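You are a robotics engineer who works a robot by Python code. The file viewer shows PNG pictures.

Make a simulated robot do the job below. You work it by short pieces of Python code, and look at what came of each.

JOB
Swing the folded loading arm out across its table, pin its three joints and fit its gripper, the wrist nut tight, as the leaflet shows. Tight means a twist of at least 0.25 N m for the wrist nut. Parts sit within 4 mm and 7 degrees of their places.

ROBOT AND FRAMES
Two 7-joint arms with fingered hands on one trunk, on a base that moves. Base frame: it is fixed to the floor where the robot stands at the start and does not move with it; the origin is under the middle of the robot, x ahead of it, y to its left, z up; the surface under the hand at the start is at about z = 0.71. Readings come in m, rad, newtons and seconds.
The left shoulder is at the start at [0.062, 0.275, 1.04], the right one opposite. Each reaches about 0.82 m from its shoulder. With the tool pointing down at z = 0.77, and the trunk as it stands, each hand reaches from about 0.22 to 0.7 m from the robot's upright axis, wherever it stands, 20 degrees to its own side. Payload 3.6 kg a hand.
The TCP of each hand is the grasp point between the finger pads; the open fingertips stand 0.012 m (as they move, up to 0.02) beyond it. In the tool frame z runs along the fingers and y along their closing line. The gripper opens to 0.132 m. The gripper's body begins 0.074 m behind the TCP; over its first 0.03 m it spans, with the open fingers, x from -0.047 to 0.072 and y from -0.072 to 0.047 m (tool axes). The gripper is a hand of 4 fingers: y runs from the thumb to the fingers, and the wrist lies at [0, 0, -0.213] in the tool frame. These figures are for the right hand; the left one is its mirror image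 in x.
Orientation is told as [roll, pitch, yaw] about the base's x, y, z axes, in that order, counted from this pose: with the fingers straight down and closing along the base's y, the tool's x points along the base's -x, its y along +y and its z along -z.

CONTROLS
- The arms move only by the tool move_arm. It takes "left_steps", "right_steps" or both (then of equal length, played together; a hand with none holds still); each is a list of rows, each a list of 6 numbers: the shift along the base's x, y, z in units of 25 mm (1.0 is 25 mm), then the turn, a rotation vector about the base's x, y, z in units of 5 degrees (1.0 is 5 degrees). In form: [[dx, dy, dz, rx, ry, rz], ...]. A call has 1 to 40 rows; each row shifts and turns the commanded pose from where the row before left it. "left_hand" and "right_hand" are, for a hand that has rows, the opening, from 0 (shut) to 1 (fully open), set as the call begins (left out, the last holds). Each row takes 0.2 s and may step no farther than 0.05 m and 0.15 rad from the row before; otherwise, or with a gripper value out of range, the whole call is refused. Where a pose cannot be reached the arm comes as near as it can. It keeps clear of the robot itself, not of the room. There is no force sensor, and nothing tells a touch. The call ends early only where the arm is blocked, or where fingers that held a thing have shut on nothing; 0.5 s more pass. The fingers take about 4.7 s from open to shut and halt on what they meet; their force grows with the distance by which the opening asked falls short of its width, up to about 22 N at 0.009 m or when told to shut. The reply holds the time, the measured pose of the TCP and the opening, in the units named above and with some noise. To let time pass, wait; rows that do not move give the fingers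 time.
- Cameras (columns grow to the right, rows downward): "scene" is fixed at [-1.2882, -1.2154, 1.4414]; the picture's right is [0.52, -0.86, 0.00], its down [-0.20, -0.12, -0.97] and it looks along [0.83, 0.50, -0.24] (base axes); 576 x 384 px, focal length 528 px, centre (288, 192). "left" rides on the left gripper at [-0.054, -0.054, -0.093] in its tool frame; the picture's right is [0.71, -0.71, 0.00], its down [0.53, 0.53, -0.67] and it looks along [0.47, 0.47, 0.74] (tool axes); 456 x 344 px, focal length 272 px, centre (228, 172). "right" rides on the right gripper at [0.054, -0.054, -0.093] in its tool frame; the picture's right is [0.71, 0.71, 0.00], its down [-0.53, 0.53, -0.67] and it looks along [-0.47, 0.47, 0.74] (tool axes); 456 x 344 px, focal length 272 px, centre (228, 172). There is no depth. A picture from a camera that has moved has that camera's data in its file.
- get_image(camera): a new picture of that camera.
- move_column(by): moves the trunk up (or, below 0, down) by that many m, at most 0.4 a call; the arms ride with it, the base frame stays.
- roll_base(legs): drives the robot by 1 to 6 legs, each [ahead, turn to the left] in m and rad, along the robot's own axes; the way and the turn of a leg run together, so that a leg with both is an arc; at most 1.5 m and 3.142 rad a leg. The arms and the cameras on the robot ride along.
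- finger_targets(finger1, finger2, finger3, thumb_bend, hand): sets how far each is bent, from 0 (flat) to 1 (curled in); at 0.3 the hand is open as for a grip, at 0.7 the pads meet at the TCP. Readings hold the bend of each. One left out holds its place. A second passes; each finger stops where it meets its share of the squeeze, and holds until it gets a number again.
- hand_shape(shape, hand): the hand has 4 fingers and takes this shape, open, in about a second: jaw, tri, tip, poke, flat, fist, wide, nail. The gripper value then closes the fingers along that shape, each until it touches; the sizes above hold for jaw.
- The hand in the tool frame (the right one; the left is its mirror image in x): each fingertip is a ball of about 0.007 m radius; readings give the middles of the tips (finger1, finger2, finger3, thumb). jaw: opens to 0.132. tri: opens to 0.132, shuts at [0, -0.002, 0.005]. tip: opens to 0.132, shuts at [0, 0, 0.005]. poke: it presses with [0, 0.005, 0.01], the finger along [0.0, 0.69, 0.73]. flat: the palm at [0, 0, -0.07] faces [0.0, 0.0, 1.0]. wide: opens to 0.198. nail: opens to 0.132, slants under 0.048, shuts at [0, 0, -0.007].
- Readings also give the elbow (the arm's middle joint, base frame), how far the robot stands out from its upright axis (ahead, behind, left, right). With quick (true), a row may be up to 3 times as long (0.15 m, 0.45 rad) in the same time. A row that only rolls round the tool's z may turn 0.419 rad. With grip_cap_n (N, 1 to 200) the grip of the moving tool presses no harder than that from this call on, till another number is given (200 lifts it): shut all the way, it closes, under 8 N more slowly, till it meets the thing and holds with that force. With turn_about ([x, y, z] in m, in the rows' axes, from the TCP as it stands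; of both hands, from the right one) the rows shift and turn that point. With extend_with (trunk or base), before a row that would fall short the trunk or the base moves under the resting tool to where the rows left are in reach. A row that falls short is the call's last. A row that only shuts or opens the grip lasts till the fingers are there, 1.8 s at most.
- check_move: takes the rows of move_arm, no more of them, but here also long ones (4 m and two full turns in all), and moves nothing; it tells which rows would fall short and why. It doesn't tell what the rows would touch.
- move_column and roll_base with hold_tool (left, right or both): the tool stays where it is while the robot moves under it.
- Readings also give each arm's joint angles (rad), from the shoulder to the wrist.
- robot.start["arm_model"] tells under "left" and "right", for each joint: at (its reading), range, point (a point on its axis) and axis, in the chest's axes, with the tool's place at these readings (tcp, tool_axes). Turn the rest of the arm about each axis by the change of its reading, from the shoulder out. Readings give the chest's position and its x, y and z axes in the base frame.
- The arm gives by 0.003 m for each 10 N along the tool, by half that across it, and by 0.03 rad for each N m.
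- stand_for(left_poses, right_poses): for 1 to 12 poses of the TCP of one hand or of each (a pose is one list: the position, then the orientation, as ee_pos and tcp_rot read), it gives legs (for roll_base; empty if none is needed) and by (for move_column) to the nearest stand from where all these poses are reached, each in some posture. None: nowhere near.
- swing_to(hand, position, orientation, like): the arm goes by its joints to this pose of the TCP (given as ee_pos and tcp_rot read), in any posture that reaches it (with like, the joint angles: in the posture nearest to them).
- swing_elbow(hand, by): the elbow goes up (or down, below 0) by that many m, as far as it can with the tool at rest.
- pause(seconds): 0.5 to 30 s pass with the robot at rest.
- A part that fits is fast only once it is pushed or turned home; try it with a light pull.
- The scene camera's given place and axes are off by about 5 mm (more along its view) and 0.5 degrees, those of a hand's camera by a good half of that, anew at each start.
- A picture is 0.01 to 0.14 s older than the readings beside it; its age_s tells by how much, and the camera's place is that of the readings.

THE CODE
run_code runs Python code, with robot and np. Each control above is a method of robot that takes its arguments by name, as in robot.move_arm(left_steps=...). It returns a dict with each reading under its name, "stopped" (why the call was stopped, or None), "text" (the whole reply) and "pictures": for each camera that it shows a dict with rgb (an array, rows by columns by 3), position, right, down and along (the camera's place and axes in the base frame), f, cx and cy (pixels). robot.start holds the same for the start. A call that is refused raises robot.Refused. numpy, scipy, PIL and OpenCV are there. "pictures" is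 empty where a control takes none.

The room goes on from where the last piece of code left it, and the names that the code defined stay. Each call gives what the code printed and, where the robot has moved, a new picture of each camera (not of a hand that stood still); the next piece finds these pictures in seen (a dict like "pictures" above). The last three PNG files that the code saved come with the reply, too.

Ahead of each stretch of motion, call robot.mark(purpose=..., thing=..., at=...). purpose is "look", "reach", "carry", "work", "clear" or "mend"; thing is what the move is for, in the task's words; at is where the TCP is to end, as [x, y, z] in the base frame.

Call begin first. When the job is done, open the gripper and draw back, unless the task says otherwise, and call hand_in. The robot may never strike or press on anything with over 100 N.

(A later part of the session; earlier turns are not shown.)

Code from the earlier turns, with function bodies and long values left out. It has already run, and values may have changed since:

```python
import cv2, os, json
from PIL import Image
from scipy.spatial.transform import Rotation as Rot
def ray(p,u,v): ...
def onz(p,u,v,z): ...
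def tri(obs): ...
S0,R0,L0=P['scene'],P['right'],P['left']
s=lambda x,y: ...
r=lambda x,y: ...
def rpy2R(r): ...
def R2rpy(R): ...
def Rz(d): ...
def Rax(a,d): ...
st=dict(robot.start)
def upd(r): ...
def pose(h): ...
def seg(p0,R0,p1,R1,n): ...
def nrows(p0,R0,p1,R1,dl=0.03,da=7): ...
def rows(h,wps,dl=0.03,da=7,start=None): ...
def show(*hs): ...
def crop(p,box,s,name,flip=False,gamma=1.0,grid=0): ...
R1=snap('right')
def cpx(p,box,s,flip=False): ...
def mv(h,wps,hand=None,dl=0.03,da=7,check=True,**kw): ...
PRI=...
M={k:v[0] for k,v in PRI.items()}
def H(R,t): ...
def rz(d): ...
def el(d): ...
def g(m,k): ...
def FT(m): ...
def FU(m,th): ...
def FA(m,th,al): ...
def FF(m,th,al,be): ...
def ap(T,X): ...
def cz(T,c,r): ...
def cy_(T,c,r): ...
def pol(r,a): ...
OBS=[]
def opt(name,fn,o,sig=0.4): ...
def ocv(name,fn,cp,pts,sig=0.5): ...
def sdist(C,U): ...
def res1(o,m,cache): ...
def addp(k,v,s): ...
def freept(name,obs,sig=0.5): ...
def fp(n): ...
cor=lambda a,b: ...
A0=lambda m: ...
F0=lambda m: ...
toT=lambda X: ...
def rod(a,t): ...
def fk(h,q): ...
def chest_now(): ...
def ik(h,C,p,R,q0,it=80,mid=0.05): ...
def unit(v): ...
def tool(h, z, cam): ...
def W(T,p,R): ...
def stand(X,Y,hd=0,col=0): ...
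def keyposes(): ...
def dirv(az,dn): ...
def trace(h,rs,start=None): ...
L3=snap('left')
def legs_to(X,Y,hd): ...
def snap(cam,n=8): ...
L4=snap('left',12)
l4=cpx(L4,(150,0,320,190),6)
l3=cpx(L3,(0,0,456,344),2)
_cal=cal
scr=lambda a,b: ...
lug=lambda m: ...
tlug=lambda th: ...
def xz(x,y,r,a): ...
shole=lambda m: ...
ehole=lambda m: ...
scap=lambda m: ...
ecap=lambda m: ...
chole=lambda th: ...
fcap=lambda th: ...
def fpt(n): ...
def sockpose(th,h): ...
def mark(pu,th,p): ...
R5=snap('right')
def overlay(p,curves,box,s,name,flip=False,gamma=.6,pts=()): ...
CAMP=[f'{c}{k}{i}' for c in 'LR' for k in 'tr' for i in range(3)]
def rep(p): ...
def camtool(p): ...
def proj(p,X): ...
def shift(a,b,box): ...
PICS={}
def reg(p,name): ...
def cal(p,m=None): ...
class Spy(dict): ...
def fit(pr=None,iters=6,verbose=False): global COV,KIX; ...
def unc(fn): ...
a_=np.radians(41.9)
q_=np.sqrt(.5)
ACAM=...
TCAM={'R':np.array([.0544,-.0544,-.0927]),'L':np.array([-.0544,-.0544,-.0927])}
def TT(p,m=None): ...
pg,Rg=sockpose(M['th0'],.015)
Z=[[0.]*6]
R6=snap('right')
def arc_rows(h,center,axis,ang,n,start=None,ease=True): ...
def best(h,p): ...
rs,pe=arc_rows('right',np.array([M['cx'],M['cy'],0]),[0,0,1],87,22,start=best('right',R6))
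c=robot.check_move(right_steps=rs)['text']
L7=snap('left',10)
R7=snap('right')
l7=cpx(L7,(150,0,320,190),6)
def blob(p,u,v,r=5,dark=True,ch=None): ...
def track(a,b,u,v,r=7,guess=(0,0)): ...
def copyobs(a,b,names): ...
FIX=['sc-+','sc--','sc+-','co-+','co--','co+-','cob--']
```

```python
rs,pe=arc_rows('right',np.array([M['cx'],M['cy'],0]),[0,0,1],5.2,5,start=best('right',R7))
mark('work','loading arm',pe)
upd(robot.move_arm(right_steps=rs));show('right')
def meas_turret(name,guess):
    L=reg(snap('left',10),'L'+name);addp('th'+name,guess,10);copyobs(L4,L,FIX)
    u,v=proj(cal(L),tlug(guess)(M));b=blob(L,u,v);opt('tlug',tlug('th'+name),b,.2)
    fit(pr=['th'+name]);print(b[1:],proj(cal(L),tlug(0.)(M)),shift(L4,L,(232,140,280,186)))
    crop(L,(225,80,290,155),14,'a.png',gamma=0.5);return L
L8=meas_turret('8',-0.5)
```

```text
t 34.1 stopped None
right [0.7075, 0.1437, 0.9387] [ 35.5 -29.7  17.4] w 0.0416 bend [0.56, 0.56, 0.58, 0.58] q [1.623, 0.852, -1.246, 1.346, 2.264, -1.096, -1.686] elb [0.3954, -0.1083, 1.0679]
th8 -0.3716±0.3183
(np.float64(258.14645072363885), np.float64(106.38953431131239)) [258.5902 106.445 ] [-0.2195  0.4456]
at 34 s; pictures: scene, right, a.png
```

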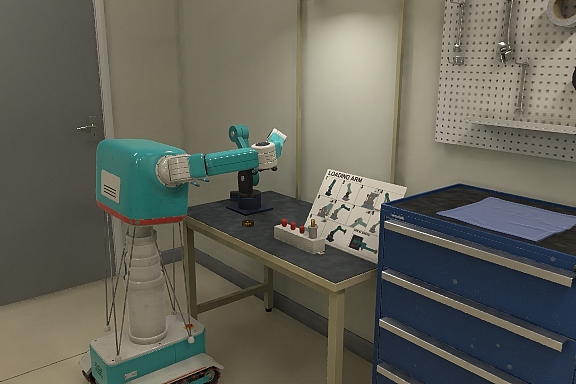

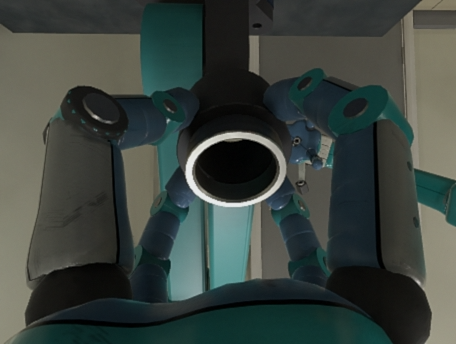

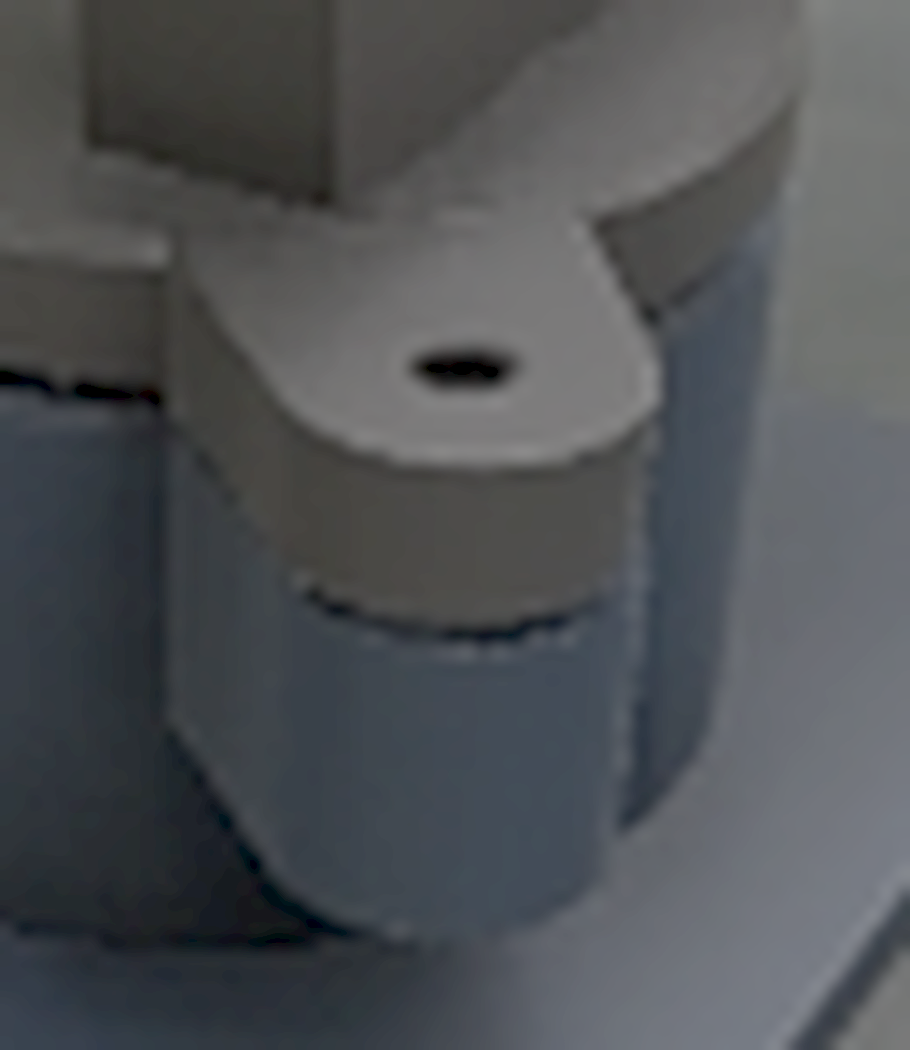

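```python
from scipy.ndimage import map_coordinates
def sample(p,X,order=3):
    U=proj(cal(p),X);return np.stack([map_coordinates(p['rgb'][...,c].astype(float),[U[...,1]-.5,U[...,0]-.5],order=order,mode='nearest') for c in range(3)],-1)
def rect(p,o,ex,ey,hx,hy,res,name=None,gamma=.5,gain=1,marks=()):
    xs=np.arange(-hx,hx,res)+res/2;ys=np.arange(-hy,hy,res)+res/2
    X=o+xs[None,:,None]*ex+ys[:,None,None]*ey;im=sample(p,X)
    c=np.ascontiguousarray(np.clip(255*(np.clip(im*gain,0,255)/255)**gamma,0,255).astype(np.uint8))
    for a,b,rr_ in marks: cv2.circle(c,(int((a+hx)/res),int((b+hy)/res)),int(rr_/res),(255,255,0),1)
    if name: Image.fromarray(c).save(name)
    return im,xs,ys,c
def lugprof(L,name):
    o=lug(M);d=o-cal(L)['position'];ex=unit(np.cross(d,[0,0,1]))
    im,xs,ys,c=rect(L,o,ex,np.array([0,0,-1.]),.03,.035,.00007,name,gain=1.6)
    return im,xs,ys
im,xs,ys=lugprof(L8,'a.png');im4,_,_=lugprof(L4,'b.png')
R8=snap('right');crop(R8,(235,0,295,45),14,'c.png',flip=True,gamma=.4)
```

```text
at 34 s; pictures: a.png, b.png, c.png
```

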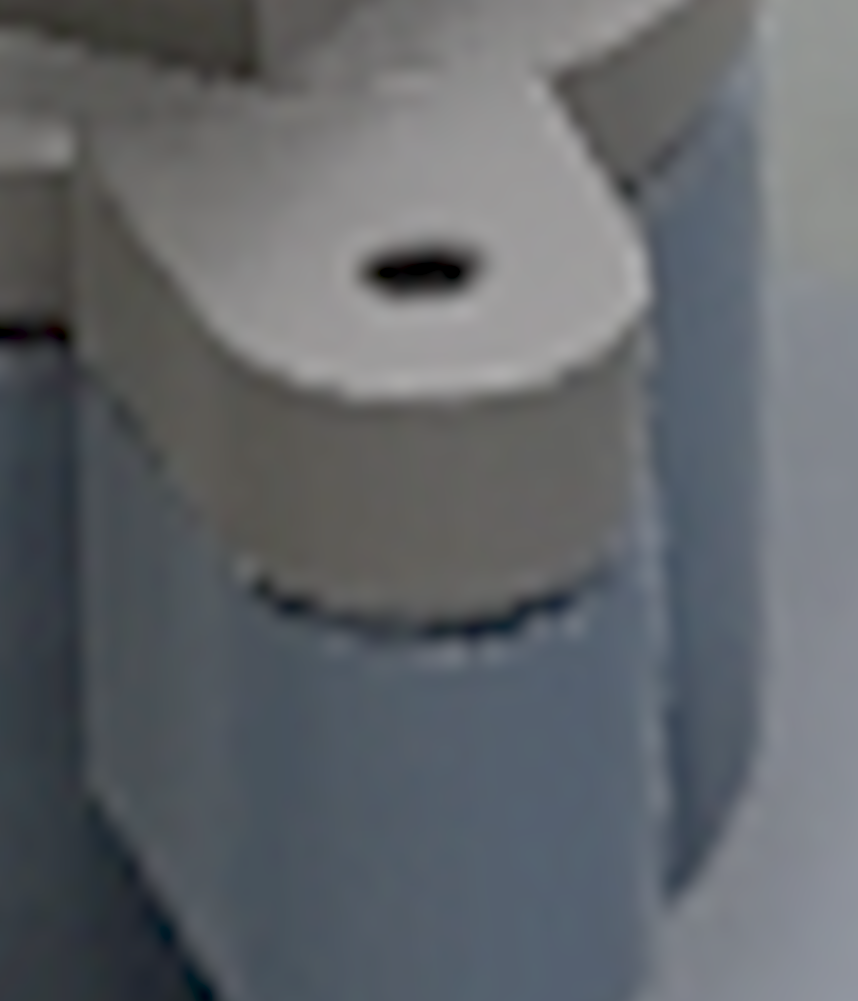

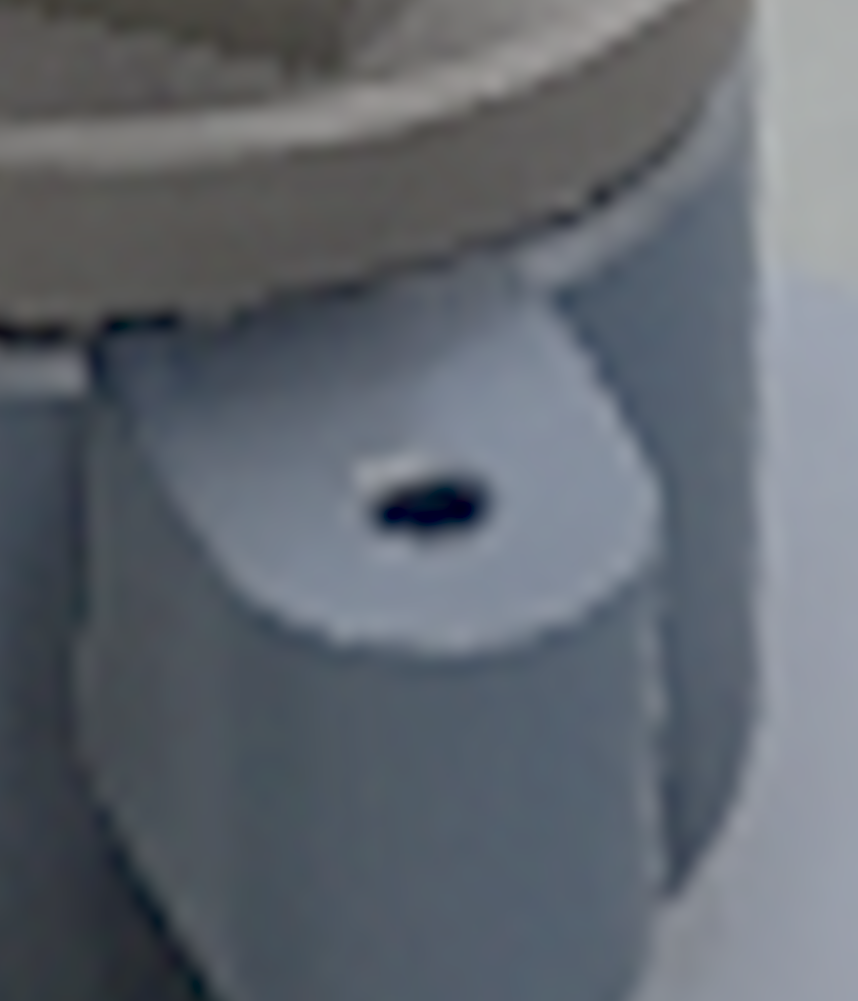

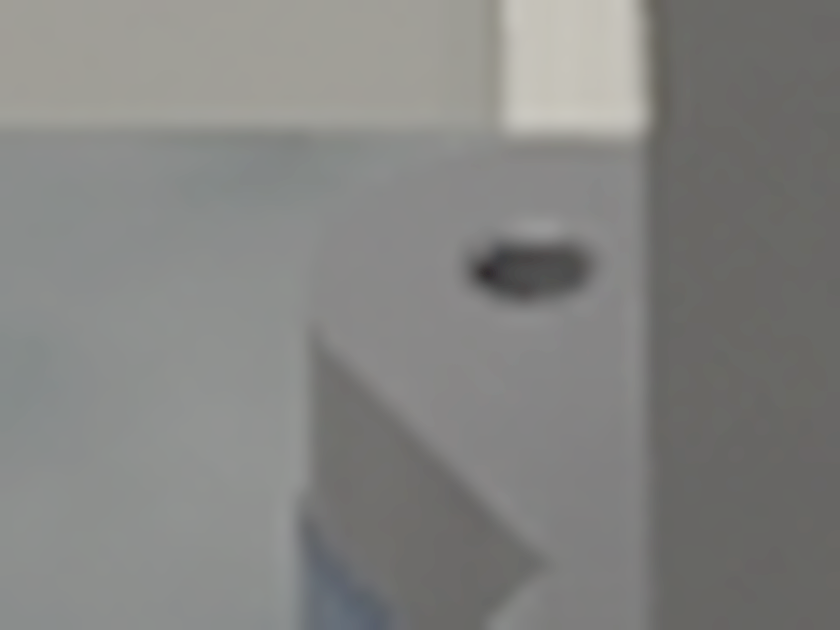

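```python
rs,pe=arc_rows('right',np.array([M['cx'],M['cy'],0]),[0,0,1],0.65,2,start=best('right',R8),ease=False)
upd(robot.move_arm(right_steps=rs+Z));show('right')
L9=meas_turret('9',0.)
lugprof(L9,'a.png')
R9=snap('right');crop(R9,(235,0,295,45),14,'c.png',flip=True,gamma=.4)
```

```text
t 35.2 stopped None
right [0.7076, 0.1428, 0.9397] [ 35.8 -29.9  17.8] w 0.0416 bend [0.56, 0.56, 0.58, 0.58] q [1.62, 0.846, -1.239, 1.33, 2.269, -1.108, -1.703] elb [0.3957, -0.1059, 1.0663]
th9 0.3198±0.3178
(np.float64(259.0245075156381), np.float64(106.25044346933058)) [258.664  106.3804] [-0.2137  0.4331]
at 35 s; pictures: scene, a.png, c.png
```

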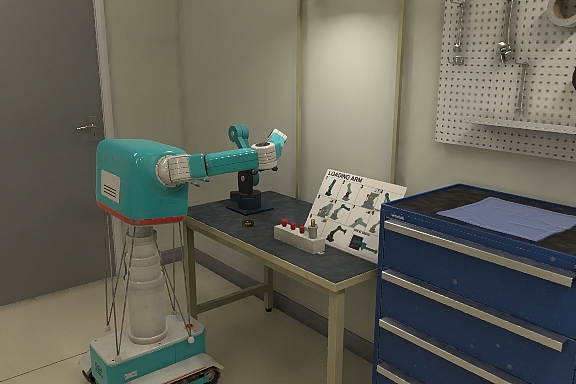

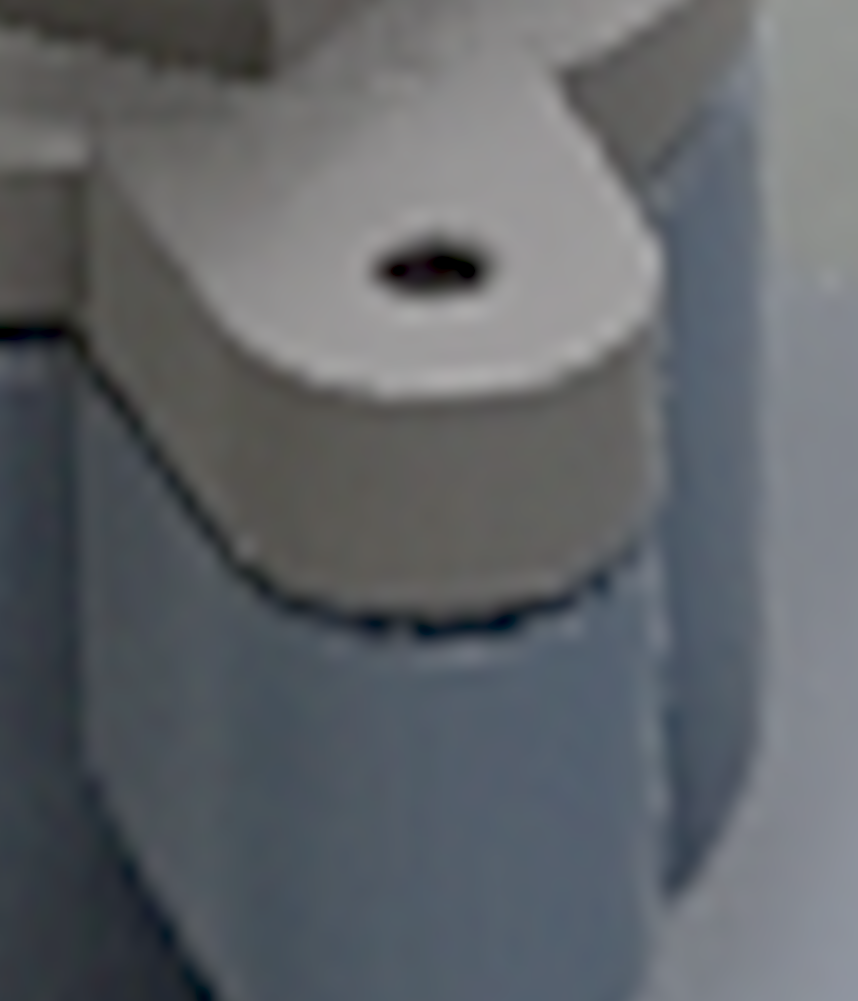

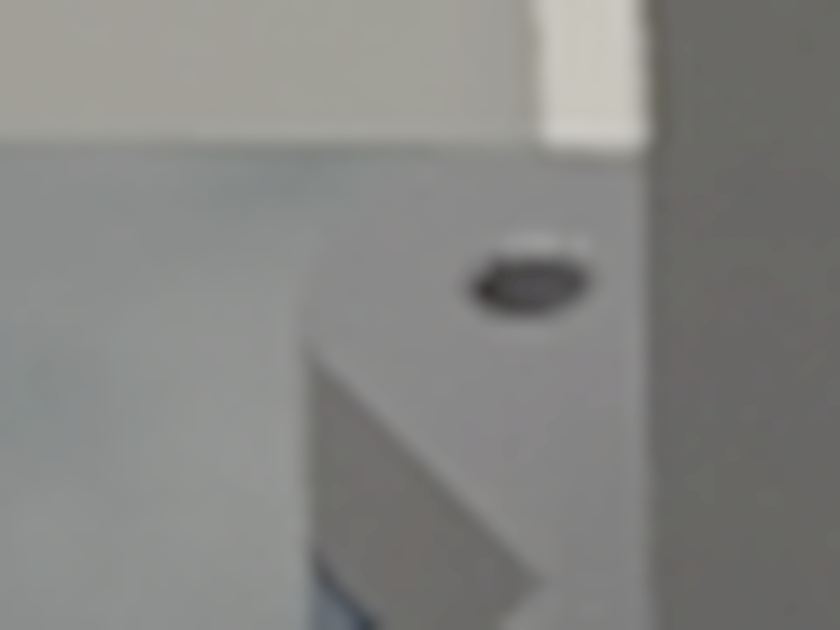

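```python
def intool(p):
    q=dict(p);q.pop('id',None);c=p['cam'];q['position']=TCAM[c];q['right'],q['down'],q['along']=ACAM[c].T;return cal(q)
def onpl(p,u,v,n,d):
    o,r_=ray(p,u,v);n=np.array(n,float);return o+r_*(d-o@n)/(r_@n)
for P_,pts in((R0,[(400,93),(391,24)]),(R5,[(396,94),(349,53)]),(R6,[(353,108),(306,85)])):
    q=intool(P_);print([onpl(q,u,v,[0,1,0],y) for (u,v),y in zip(pts,(-.012,-.010))])
q=intool(R6);print(proj(q,np.array(st['right_fingertips'])))
crop(R6,(140,60,400,280),4,'a.png',gamma=.5)
crop(L3,(325,45,375,85),20,'b.png',gamma=.7)
crop(S0,(210,90,260,170),12,'c.png',gamma=.7)
for n in('pin1','pin2','pin3','stud','nut'):print(n,unc(lambda m:ap(np.linalg.inv(FT(m)),fpt(n)(m))))
print(proj(cal(S0),[0.4156, 0.0511, 1.0428]),proj(cal(S0),[0.4156, 0.0511, 1.0428+.213]))
```

```text
[array([ 0.0581, -0.012 , -0.0456]), array([ 0.0678, -0.01  , -0.0182])]
[array([ 0.0575, -0.012 , -0.0452]), array([ 0.0569, -0.01  , -0.0163])]
[array([ 0.05 , -0.012, -0.041]), array([ 0.043 , -0.01  , -0.0152])]
[[282.9713 102.4755]
 [270.8893 179.1482]
 [190.5822 174.8604]
 [185.2324 109.9617]]
pin1 (array([ 0.4419, -0.1409,  0.791 ]), array([0.002 , 0.0014, 0.003 ]))
pin2 (array([ 0.4956, -0.1413,  0.7906]), array([0.0014, 0.0014, 0.003 ]))
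pin3 (array([ 0.5498, -0.1404,  0.7906]), array([0.0011, 0.0015, 0.0029]))
stud (array([ 0.6121, -0.1398,  0.8321]), array([0.0008, 0.0016, 0.0027]))
nut (array([ 0.2061, -0.1564,  0.7277]), array([0.001 , 0.0009, 0.0011]))
[234.1471 156.4579] [233.0672 103.5603]
at 35 s; pictures: a.png, b.png, c.png
```

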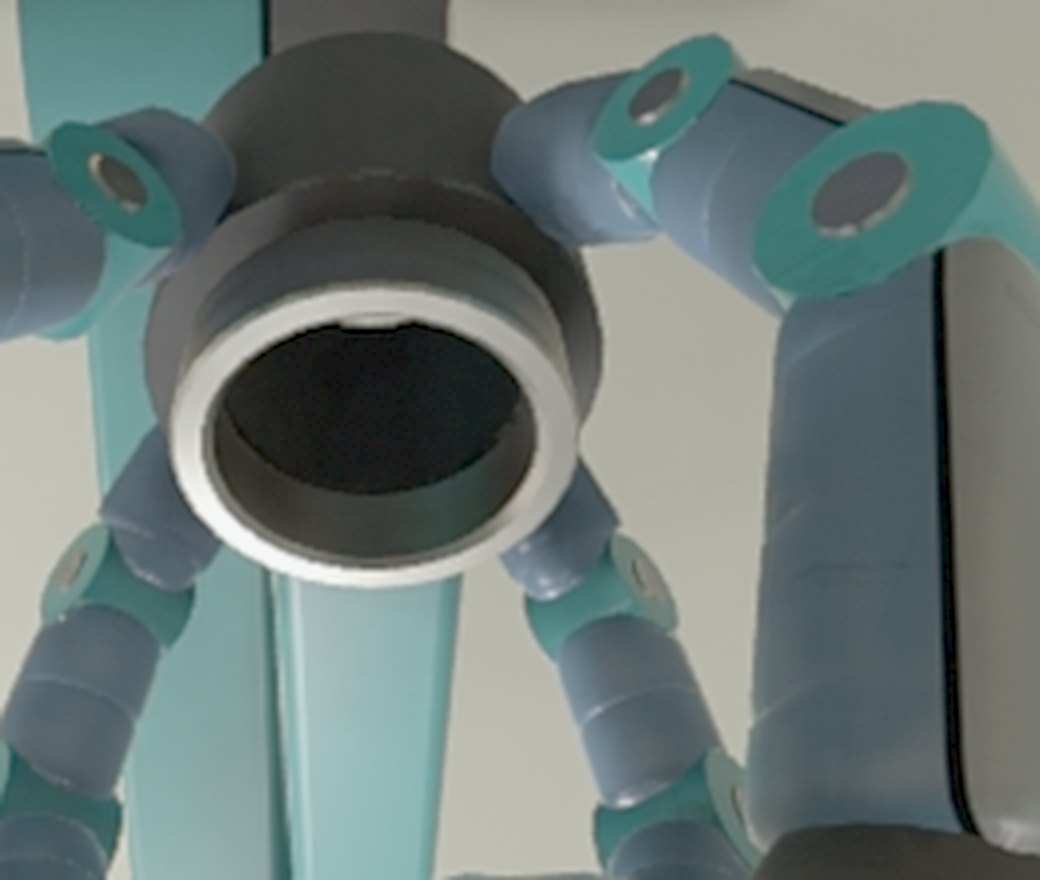

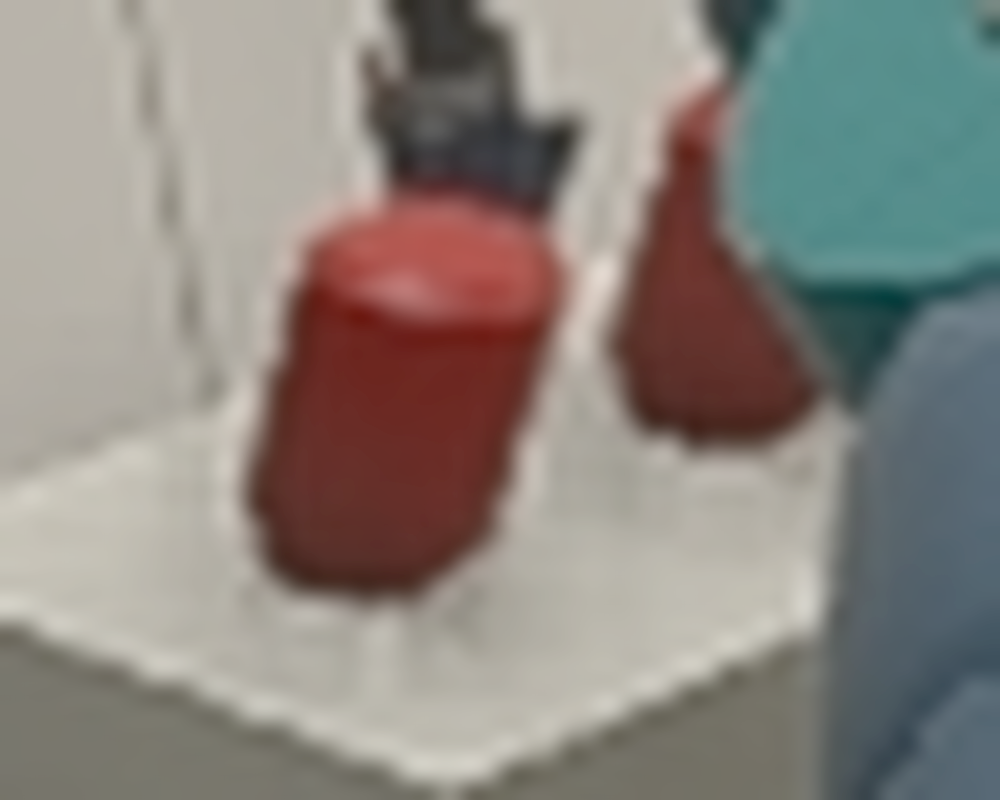

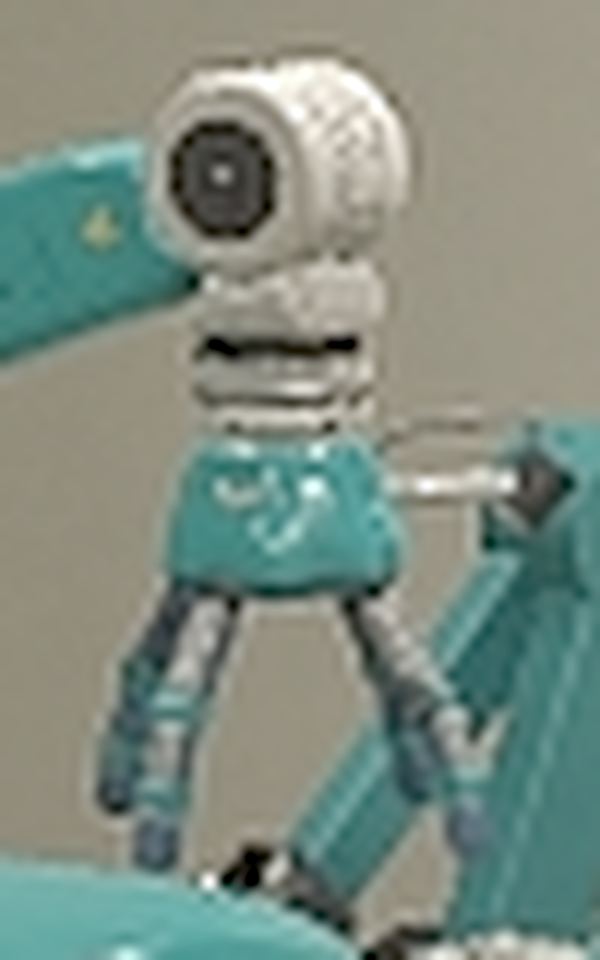

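```python
def sd_cyl(P_,ax,c,r,lo,hi):
    o=[i for i in range(3) if i!=ax];a=np.linalg.norm(P_[:,o]-np.array(c),axis=1)-r;b=np.abs(P_[:,ax]-(lo+hi)/2)-(hi-lo)/2
    return np.hypot(np.maximum(a,0),np.maximum(b,0))+np.minimum(np.maximum(a,b),0)
def sd_box(P_,lo,hi):
    lo,hi=np.array(lo),np.array(hi);d=np.abs(P_-(lo+hi)/2)-(hi-lo)/2;return np.linalg.norm(np.maximum(d,0),axis=1)+np.minimum(d.max(1),0)
def sdf(X,th,al,be,pins=0):
    I=np.linalg.inv;t,u,a,f=ap(I(FT(M)),X),ap(I(FU(M,th)),X),ap(I(FA(M,th,al)),X),ap(I(FF(M,th,al,be)),X)
    D=dict(table=sd_box(t,[-.22,-.288,.68],[.9,.31,.712]),plate=sd_box(t,[-.084,-.084,.7],[.084,.084,.722]),col=sd_cyl(t,2,[0,0],.058,.72,.797),
      lug=sd_cyl(t,2,[-.0566,-.0566],.016,.75,.797),cheek=np.minimum(sd_box(u,[-.04,-.036,.79],[.04,-.008,.871]),sd_cyl(u,1,[0,.871],.047,-.036,-.008)),cap=sd_cyl(u,1,[0,.871],.013,-.04,.032),
      upper=np.minimum(sd_cyl(a,1,[0,0],.047,-.008,.028),sd_box(a,[0,-.008,-.024],[.22,.028,.024])),elbow=sd_cyl(a,1,[.22,0],.04,-.037,.028),ecap=sd_cyl(a,1,[.22,0],.013,-.04,.032),
      fore=sd_box(f,[0,-.036,-.018],[.2,-.011,.018]),sock=sd_cyl(f,2,[.21,-.024],.025,-.016,.029),rack=sd_box(t,[.415,-.172,.7],[.65,-.11,.757]),stud=sd_cyl(t,2,[.612,-.14],.021,.7,.833))
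    if pins>=1:D['pin1']=sd_cyl(t,2,[-.0566,-.0566],.011,.79,.826)
    if pins>=2:D['pin2']=sd_cyl(t,1,[-.026,.889],.011,-.066,-.03)
    if pins<2:D['rp3']=sd_cyl(t,2,[.55,-.141],.011,.7,.792)
    if pins<1:D['rp2']=sd_cyl(t,2,[.496,-.141],.011,.7,.792)
    return D
def handpts(h,rt):
    sg=1 if h=='right' else -1;P_=[];Rr_=[];N=[]
    def cap(a,b,r,n,k=6):
        for t in np.linspace(0,1,k):P_.append(np.array(a)*(1-t)+np.array(b)*t);Rr_.append(r);N.append(n)
    for d,r_,n in zip(([sg,0],[0,1],[-sg,0],[0,-1]),rt,('f1','f2','f3','th')):
        k1=(np.interp(r_,[.007,.03,.049,.073],[.04,.05,.058,.059]),-.038);k2=(np.interp(r_,[.007,.03,.049,.073],[.025,.043,.057,.069]),-.012)
        q=[[d[0]*a,d[1]*a,z] for a,z in((.033,-.075),k1,k2,(r_,.005))]
        cap(q[0],q[1],.011,n+'p');cap(q[1],q[2],.010,n+'m');cap(q[2],q[3],.0075,n+'d')
    for a in np.linspace(0,2*np.pi,16,endpoint=False):cap([.037*np.cos(a),.037*np.sin(a),-.082],[.03*np.cos(a),.03*np.sin(a),-.12],.01,'palm',4)
    cap([0,0,-.14],[0,0,-.19],.036,'neck');cap([0,0,-.213],[0,0,-.213],.053,'wrist',1);cap([sg*.056,-.056,-.102],[sg*.05,-.05,-.11],.02,'cam',2)
    return np.array(P_),np.array(Rr_),N
def clear(h,p,R,rt,th,al,be,pins=0,skip=(),k=3):
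    P_,Rr_,N=handpts(h,rt);D=sdf(P_@R.T+p,th,al,be,pins);o=[]
    for n,d in D.items():
        if n in skip:continue
        d=d-Rr_;i=d.argmin();o.append((round(float(d[i])*1000,1),n,N[i]))
    return sorted(o)[:k]
def pinch(tilt,az,low):
    # wrist leans towards azimuth az (table frame); 'low' finger is on the underside
    w=dirv(az,0);z=-w*np.sin(np.radians(tilt))-np.array([0,0,1])*np.cos(np.radians(tilt));lo=w*np.cos(np.radians(tilt))-np.array([0,0,1])*np.sin(np.radians(tilt))
    if low=='f1':x=lo;y=np.cross(z,x)
    elif low=='th':y=-lo;x=np.cross(y,z)
    elif low=='f3':x=-lo;y=np.cross(z,x)
    else:y=lo;x=np.cross(y,z)
    return np.stack([x,y,z],1)
T=FT(M)
for low in('f1','th'):
  for tilt in(30,40,50):
    for az in(-105,-90,-75,-60):
        R=pinch(tilt,az,low);rt=[.033,.016,.033,.016] if low in('f1','f3') else [.016,.033,.016,.033];ro=[.033]*4
        p=np.array([-.0566,-.0566,.813])-.005*R[:,2];p2=np.array([.442,-.141,.78])-.005*R[:,2]
        print(low,tilt,az,'cam',np.round(R@TCAM['R'],3),clear('right',*W(T,p,R),ro,0,110,-45,k=2),clear('right',*W(T,p2,R),ro,0,110,-45,k=2))
```

```text
f1 30 -105 cam [ 0.028 -0.104  0.053] [(-7.1, 'cheek', 'f3p'), (5.1, 'lug', 'f1d')] [(-1.0, 'rack', 'f1d'), (2.8, 'rp2', 'thm')]
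f1 30 -90 cam [ 0.054 -0.093  0.053] [(-1.2, 'cheek', 'f3p'), (5.1, 'lug', 'f1d')] [(-7.0, 'rp2', 'thm'), (-1.0, 'rack', 'f1d')]
f1 30 -75 cam [ 0.077 -0.076  0.053] [(4.4, 'cheek', 'f3p'), (5.1, 'lug', 'f1d')] [(-7.3, 'rp2', 'thm'), (-1.0, 'rack', 'f1d')]
f1 30 -60 cam [ 0.094 -0.054  0.053] [(-4.6, 'cheek', 'thm'), (1.4, 'cap', 'thp')] [(-2.0, 'rp2', 'thm'), (-1.0, 'rack', 'f1d')]
f1 40 -105 cam [ 0.026 -0.112  0.036] [(-4.7, 'cheek', 'f3m'), (1.8, 'lug', 'f1d')] [(-5.7, 'rack', 'f1d'), (4.7, 'rp2', 'thd')]
f1 40 -90 cam [ 0.054 -0.101  0.036] [(0.1, 'cheek', 'f3m'), (1.8, 'lug', 'f1d')] [(-6.8, 'rp2', 'thm'), (-5.7, 'rack', 'f1d')]
f1 40 -75 cam [ 0.079 -0.084  0.036] [(1.8, 'lug', 'f1d'), (4.6, 'cheek', 'thd')] [(-9.0, 'rp2', 'thm'), (-5.7, 'rack', 'f1d')]
f1 40 -60 cam [ 0.098 -0.06   0.036] [(-3.4, 'cheek', 'thd'), (1.8, 'lug', 'f1d')] [(-5.7, 'rack', 'f1d'), (-4.8, 'rp2', 'thm')]
f1 50 -105 cam [ 0.025 -0.116  0.018] [(-2.3, 'lug', 'f1d'), (-1.4, 'cheek', 'f3m')] [(-9.8, 'rack', 'f1d'), (5.0, 'rp2', 'thd')]
f1 50 -90 cam [ 0.054 -0.106  0.018] [(-2.3, 'lug', 'f1d'), (1.9, 'cheek', 'f3m')] [(-9.8, 'rack', 'f1d'), (-5.3, 'rp2', 'thm')]
f1 50 -75 cam [ 0.08  -0.088  0.018] [(-2.3, 'lug', 'f1d'), (4.6, 'cheek', 'thd')] [(-11.1, 'rp2', 'thm'), (-9.8, 'rack', 'f1d')]
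f1 50 -60 cam [ 0.1   -0.065  0.018] [(-3.4, 'cheek', 'thd'), (-2.3, 'lug', 'f1d')] [(-9.8, 'rack', 'f1d'), (-7.7, 'rp2', 'thm')]
th 30 -105 cam [-0.077 -0.076  0.053] [(-7.1, 'cheek', 'f2p'), (5.1, 'lug', 'thd')] [(-1.0, 'rack', 'thd'), (2.8, 'rp2', 'f3m')]
th 30 -90 cam [-0.054 -0.093  0.053] [(-1.2, 'cheek', 'f2p'), (5.1, 'lug', 'thd')] [(-7.0, 'rp2', 'f3m'), (-1.0, 'rack', 'thd')]
th 30 -75 cam [-0.028 -0.104  0.053] [(4.4, 'cheek', 'f2p'), (5.1, 'lug', 'thd')] [(-7.3, 'rp2', 'f3m'), (-1.0, 'rack', 'thd')]
th 30 -60 cam [-0.    -0.108  0.053] [(-4.6, 'cheek', 'f3m'), (1.4, 'cap', 'f3p')] [(-2.0, 'rp2', 'f3m'), (-1.0, 'rack', 'thd')]
th 40 -105 cam [-0.079 -0.084  0.036] [(-4.7, 'cheek', 'f2m'), (1.8, 'lug', 'thd')] [(-5.7, 'rack', 'thd'), (4.7, 'rp2', 'f3d')]
th 40 -90 cam [-0.054 -0.101  0.036] [(0.1, 'cheek', 'f2m'), (1.8, 'lug', 'thd')] [(-6.8, 'rp2', 'f3m'), (-5.7, 'rack', 'thd')]
th 40 -75 cam [-0.026 -0.112  0.036] [(1.8, 'lug', 'thd'), (4.6, 'cheek', 'f3d')] [(-9.0, 'rp2', 'f3m'), (-5.7, 'rack', 'thd')]
th 40 -60 cam [ 0.004 -0.115  0.036] [(-3.4, 'cheek', 'f3d'), (1.8, 'lug', 'thd')] [(-5.7, 'rack', 'thd'), (-4.8, 'rp2', 'f3m')]
th 50 -105 cam [-0.08  -0.088  0.018] [(-2.3, 'lug', 'thd'), (-1.4, 'cheek', 'f2m')] [(-9.8, 'rack', 'thd'), (5.0, 'rp2', 'f3d')]
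th 50 -90 cam [-0.054 -0.106  0.018] [(-2.3, 'lug', 'thd'), (1.9, 'cheek', 'f2m')] [(-9.8, 'rack', 'thd'), (-5.3, 'rp2', 'f3m')]
th 50 -75 cam [-0.025 -0.116  0.018] [(-2.3, 'lug', 'thd'), (4.6, 'cheek', 'f3d')] [(-11.1, 'rp2', 'f3m'), (-9.8, 'rack', 'thd')]
th 50 -60 cam [ 0.006 -0.119  0.018] [(-3.4, 'cheek', 'f3d'), (-2.3, 'lug', 'thd')] [(-9.8, 'rack', 'thd'), (-7.7, 'rp2', 'f3m')]
at 35 s; pictures: none, as the robot has not moved
```

```python
T=FT(M)
p0,R0_=pose('right');pb=p0-0.045*R0_[:,2]
Rk1=pinch(32,-125,'f1');ph,Rh=W(T,np.array([.442,-.141,.78+.045])-.005*Rk1[:,2],Rk1)
pm=ap(T,[.33,-.12,.93]);Rm=Rot.from_rotvec(.7*Rot.from_matrix(Rh@R0_.T).as_rotvec()).as_matrix()@R0_
c=robot.check_move(right_steps=rows('right',[(pb,R0_,1),(pm,Rm,1),(ph,Rh,1)]))['text'];print(c);assert c.startswith('every')
for p,R in trace('right',rows('right',[(pm,Rm),(ph,Rh)],start=(pb,R0_)),(pb,R0_))[::2]:print(clear('right',p,R,[.045]*4,0,110,-45,k=1),end='')
mark('clear','loading arm',pb)
upd(robot.move_arm(right_steps=Z*4+rows('right',[(pb,R0_,3)]),right_hand=0.58))
mark('reach','pin',ph-[0,0,.045])
mv('right',[(pm,Rm),(ph,Rh)],hand=0.3)
R10=reg(snap('right'),'R10')
L10=meas_turret('10',0.3)
crop(R10,(100,0,356,260),4,'b.png',flip=True,gamma=.8)
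```

```text
every row is in reach
right fingertips at the last pose, as now bent (base frame): [[0.461, -0.133, 0.809], [0.501, -0.136, 0.825], [0.49, -0.171, 0.838], [0.455, -0.169, 0.825]]
[(31.2, 'sock', 'f2d')][(52.3, 'sock', 'f2d')][(83.0, 'sock', 'f2d')][(120.3, 'sock', 'f2d')][(158.1, 'sock', 'f2m')][(137.7, 'rp2', 'thd')][(91.1, 'rp2', 'thd')][(48.6, 'rp2', 'thd')]t 41.6 stopped None
right [0.474, -0.1506, 0.8281] [ -0.2 -32.  -54. ] w 0.0394 bend [0.58, 0.58, 0.58, 0.58] q [1.627, 1.644, -1.696, 2.332, 1.026, -1.271, 0.204] elb [0.1759, -0.1938, 1.1137]
th10 0.2818±0.3169
(np.float64(259.29803107893343), np.float64(105.61813526399436)) [258.9754 105.6932] [-0.058  -0.0215]
at 42 s; pictures: scene, right, a.png, b.png
```

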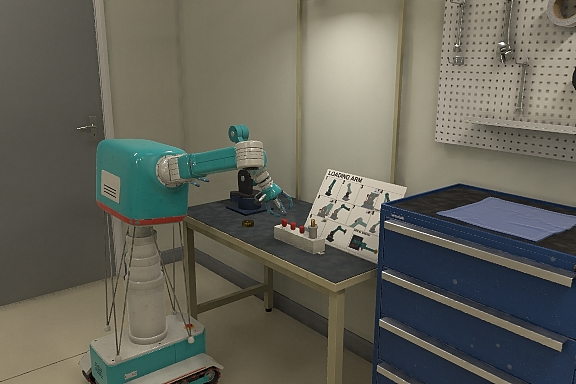

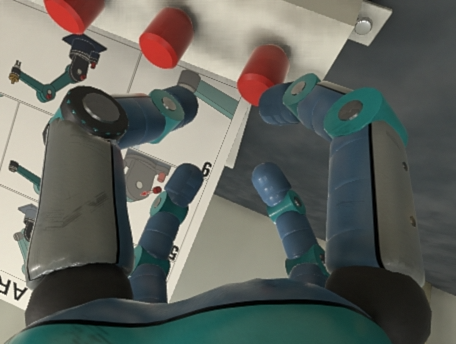

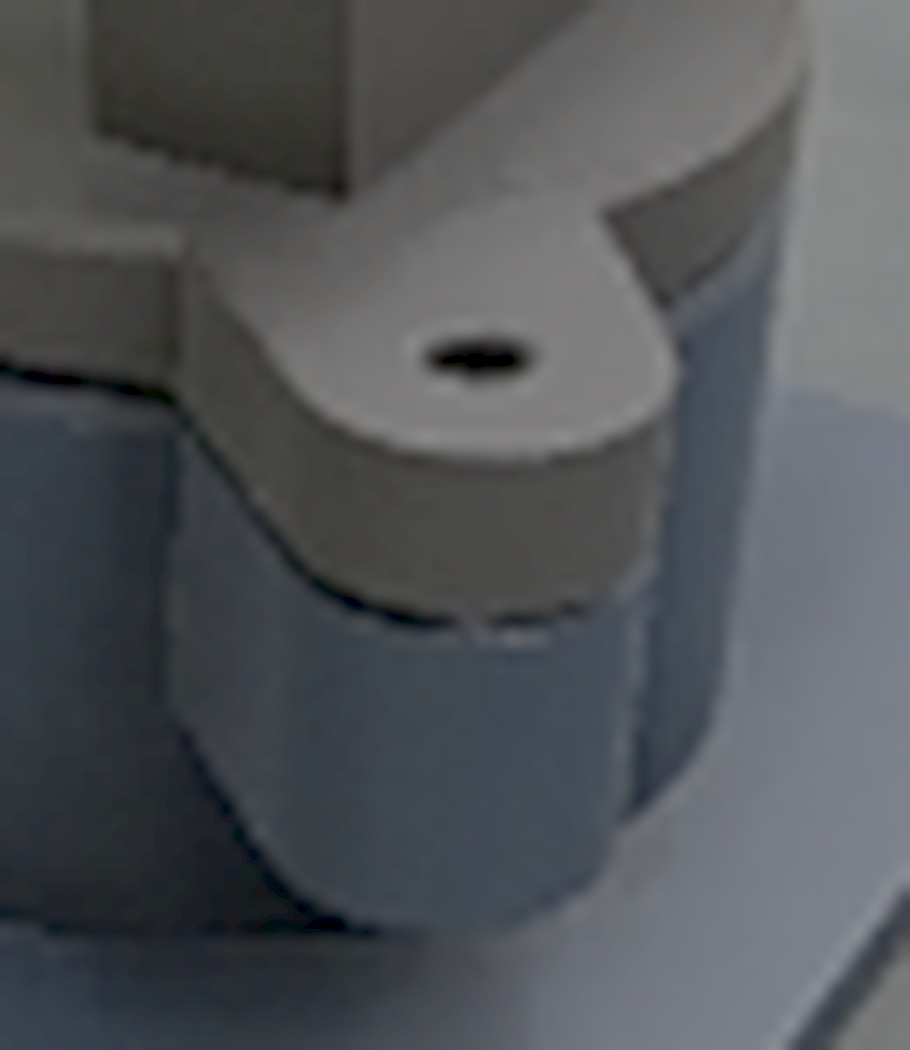

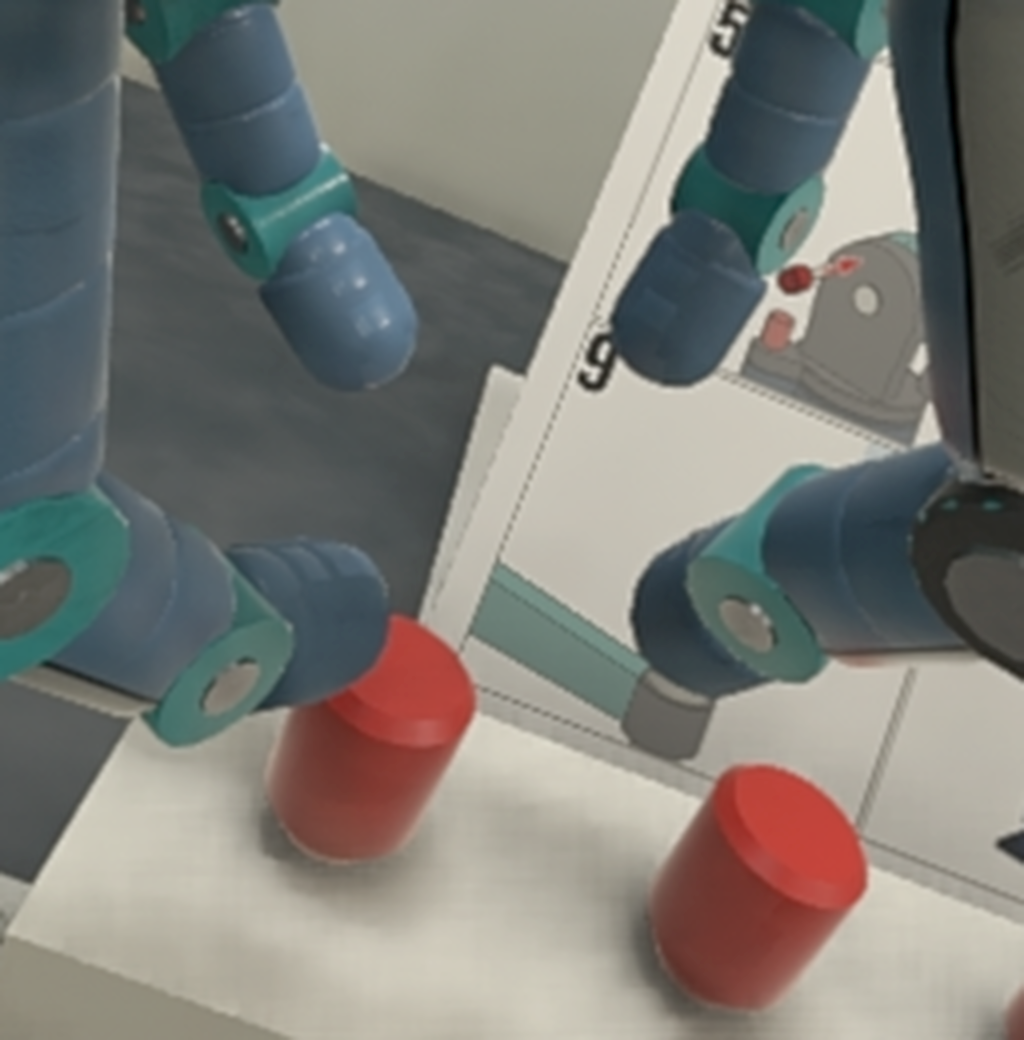

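```python
from scipy.spatial import ConvexHull
def res1(o,m,cache):
    name,k,fn,p,U,sig=o
    if id(p) not in cache: cache[id(p)]=cal(p,m)
    C=proj(cache[id(p)],fn(m))
    if k=='h': v=ConvexHull(C).vertices;C=C[np.r_[v,v[0]]]
    return (C-U) if k=='p' else sdist(C,U)
t48=np.linspace(0,2*np.pi,48,endpoint=False);CIRC=np.stack([np.cos(t48),np.sin(t48),0*t48],1)
addp('rh',.0105,.001);addp('hh',.028,.003);addp('ch',.002,.001);addp('ch2',.002,.002);addp('cr2',.002,.002)
def headpts(m): # origin at the top centre, z up along the pin
    return np.vstack([CIRC*r_+[0,0,z] for r_,z in((m['rh']-m['ch'],0),(m['rh'],-m['ch']),(m['rh'],-m['hh']+m['ch2']),(m['rh']-m['cr2'],-m['hh']))])
def imsamp(p,U,order=1): return np.stack([map_coordinates(p['rgb'][...,c].astype(float),[U[...,1]-.5,U[...,0]-.5],order=order,mode='nearest') for c in range(3)],-1)
def rededge(p,X,rng=6,step=3,bad=None):
    C=proj(cal(p),X);v=ConvexHull(C).vertices;C=C[np.r_[v,v[0]]];L=np.r_[0,np.cumsum(np.linalg.norm(np.diff(C,axis=0),axis=1))];out=[]
    for s_ in np.arange(0,L[-1],step):
        i=np.searchsorted(L,s_,'right')-1;d=unit(C[i+1]-C[i]);c=C[i]+d*(s_-L[i]);n=np.array([d[1],-d[0]])
        if n@(c-C.mean(0))<0:n=-n
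        ts=np.arange(-rng,rng,.1);U=c+ts[:,None]*n
        col=imsamp(p,U);red=(col[:,0]-col[:,1])/(col.sum(1)+30)
        j=np.where(red<.08)[0]
        if len(j)==0 or j[0]<22 or j[0]>len(ts)-18:continue
        j=j[0];ci,co=col[j-20],col[j+15]
        if U[j,1]<2 or (co[2]>co[0]*1.25 and bad is None):continue
        if bad is not None and bad(U[j]):continue
        w=(col[j-20:j+16]-ci)@(co-ci)/((co-ci)@(co-ci));k=np.where(w>.5)[0][0];out.append(U[j-20+k]-n*.1*(w[k]-.5)/(w[k]-w[k-1]))
    return np.array(out)
def rackhead(n): return lambda m:headpts(m)+fpt(n)(m)
OBS[:]=[o for o in OBS if not(o[0] in('pin1','pin2','pin3') and o[3]['cam']=='R')]
for P_,ns in((R0,'123'),(R1,'23'),(L3,'1'),(R10,'123')):
    for n in ns:
        U=rededge(P_,rackhead('pin'+n)(M),rng=9 if P_ is R10 else 6,step=5);print(P_['id'],n,len(U))
        if len(U)>3:OBS.append(('pin'+n,'h',rackhead('pin'+n),P_,U,.5))
r10=cpx(R10,(100,0,356,260),4,True)
freept('rkc',[r10(6,936),r(811,347),l3(675,183)],.6);freept('rkc2',[r(715,386),l3(636,145)],.6)
fit(pr=['rh','hh','ch','ch2','cr2']+CAMP);rep(R10);rep(R0);rep(L3)
for n in('pin1','pin2','pin3','stud','nut','rkc','rkc2'):print(n,unc(lambda m:ap(np.linalg.inv(FT(m)),fpt(n)(m))))
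print(unc(lambda m:ap(np.linalg.inv(TT(R10,m)),fpt('pin1')(m))),st['right_fingertips'])
overlay(R10,[rackhead('pin1')(M)[::2],rackhead('pin2')(M)[::2]],(120,0,320,210),5,'a.png',flip=True,gamma=.8,pts=ap(TT(R10),np.array(st['right_fingertips'])))
```

```text
R0 1 11
R0 2 12
R0 3 13
R1 2 15
R1 3 14
L3 1 13
R10 1 34
R10 2 37
R10 3 20
rh 0.0103±0.0001; hh 0.0257±0.0006; ch 0.0014±0.0004; ch2 0.0038±0.0005; cr2 0.0022±0.0004; Lt0 0.0008±0.0011; Lt1 0.0015±0.0008; Lt2 -0.0033±0.0009; Lr0 0.1373±0.0953; Lr1 0.2105±0.0855; Lr2 -0.2209±0.0701; Rt0 -0.0004±0.0007; Rt1 0.0040±0.0007; Rt2 0.0009±0.0007; Rr0 -0.0377±0.0712; Rr1 0.1448±0.0924; Rr2 0.0025±0.0643
pin1 2.31 | pin2 0.44 | pin3 0.34 | rkc [0.41 0.22]
sc+- [-0.18  0.11] | sc++ [-0.07  0.03] | sc-- [-0.27  0.34] | co++ [-0.41  1.38] | stud [ 0.05 -0.  ] | nut [-0.28  0.12] | n9 [ 0.57 -0.31] | pin1 0.35 | pin2 0.39 | pin3 0.49 | rkc [-6.21 -1.04] | rkc2 [ 0.07 -0.1 ]
nut [0.34 0.21] | pin1 0.27 | rkc [ 1.27 -0.03] | rkc2 [-0.09 -0.07]
pin1 (array([ 0.4392, -0.1399,  0.7904]), array([0.0006, 0.0009, 0.0007]))
pin2 (array([ 0.4936, -0.1403,  0.7908]), array([0.0006, 0.001 , 0.0007]))
pin3 (array([ 0.5483, -0.1397,  0.7907]), array([0.0006, 0.0011, 0.0007]))
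stud (array([ 0.6121, -0.1398,  0.8324]), array([0.0007, 0.0013, 0.0024]))
nut (array([ 0.2064, -0.1564,  0.728 ]), array([0.0009, 0.0009, 0.001 ]))
rkc (array([ 0.4066, -0.1602,  0.7479]), array([0.0007, 0.0011, 0.0011]))
rkc2 (array([ 0.4093, -0.1117,  0.7634]), array([0.0011, 0.0012, 0.0011]))
(array([0.0178, 0.0014, 0.0332]), array([0.0006, 0.0005, 0.0009])) [[0.0272, -0.0005, 0.0052], [0.0001, 0.0259, 0.0043], [-0.027, 0.0003, 0.0054], [-0.0002, -0.0272, 0.0059]]
at 42 s; pictures: a.png
```

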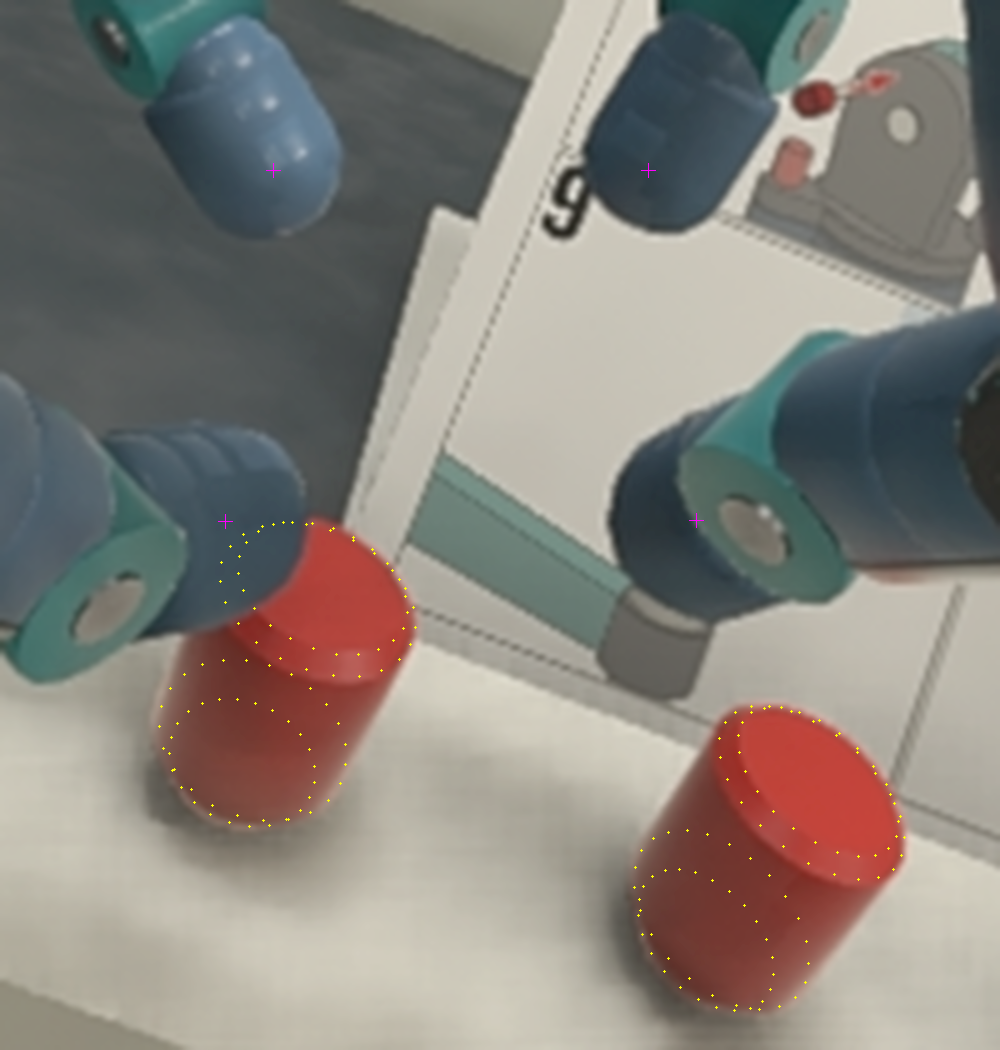

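```python
def prune(th=1.5):
    for i,o in enumerate(OBS):
        if o[1]!='p':
            k=np.abs(res1(o,M,{}))<th
            if not k.all() and k.any():OBS[i]=(*o[:4],o[4][k],o[5])
OBS[:]=[o for o in OBS if o[0]!='rkc' and not(o[0]=='co++' and o[3] is R0)];prune();fit(pr=['rh','hh','ch','ch2','cr2']+CAMP)
def rel(h,dp,dR=None,n=1,pad=0,**kw):
    rv=np.zeros(3) if dR is None else Rot.from_matrix(dR).as_rotvec()
    rs=[[float(x) for x in np.r_[np.array(dp)/n/.025,np.degrees(rv)/n/5]]]*n+Z*pad
    r_=upd(robot.move_arm(**{h+'_steps':rs},**kw));show(h);return r_
Tt=TT(R10);tips=np.array(st['right_fingertips']);mid=ap(Tt,[0,-.0003,.005]);goal=fp('pin1')-[0,0,.0095];print(goal-mid)
upd(robot.finger_targets(finger1=0.36,hand='right'));print(st['right_fingertips'],st['right_bend'])
d=goal-mid
mark('reach','pin',Tt[:3,3]+d)
rs=rows('right',[(Tt[:3,3]+[d[0],d[1],d[2]*.35],None,2),(Tt[:3,3]+d,None,4)],start=(Tt[:3,3],Tt[:3,:3]))
upd(robot.move_arm(right_steps=rs+Z));show('right');print(st['right_fingertips'])
R11=reg(snap('right'),'R11')
overlay(R11,[rackhead('pin1')(M)[::2],rackhead('pin2')(M)[::2]],(120,40,320,230),5,'a.png',flip=True,gamma=.8,pts=ap(TT(R11),np.array(st['right_fingertips'])))
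```

```text
rh 0.0103±0.0001; hh 0.0261±0.0007; ch 0.0013±0.0004; ch2 0.0042±0.0006; cr2 0.0028±0.0005; Lt0 0.0008±0.0011; Lt1 0.0014±0.0008; Lt2 -0.0030±0.0009; Lr0 0.1382±0.0953; Lr1 0.2282±0.0857; Lr2 -0.2183±0.0703; Rt0 -0.0005±0.0007; Rt1 0.0038±0.0007; Rt2 0.0013±0.0007; Rr0 -0.0432±0.0715; Rr1 0.1834±0.0928; Rr2 0.0092±0.0647
[ 0.0008  0.0012 -0.0426]
[[0.0564, 0.0, 0.0065], [0.0001, 0.0259, 0.0043], [-0.027, 0.0003, 0.0054], [-0.0002, -0.0272, 0.0059]] [0.4, 0.58, 0.58, 0.58]
t 44.4 stopped None
right [0.4748, -0.1509, 0.7856] [ -0.3 -31.9 -53.7] w 0.0532 bend [0.36, 0.58, 0.58, 0.58] q [1.578, 1.58, -1.787, 2.309, 0.899, -1.211, 0.3] elb [0.1922, -0.1977, 1.0994]
[[0.0632, -0.0001, 0.0049], [0.0001, 0.0259, 0.0043], [-0.027, 0.0003, 0.0054], [-0.0002, -0.0272, 0.0059]]
at 44 s; pictures: scene, right, a.png
```

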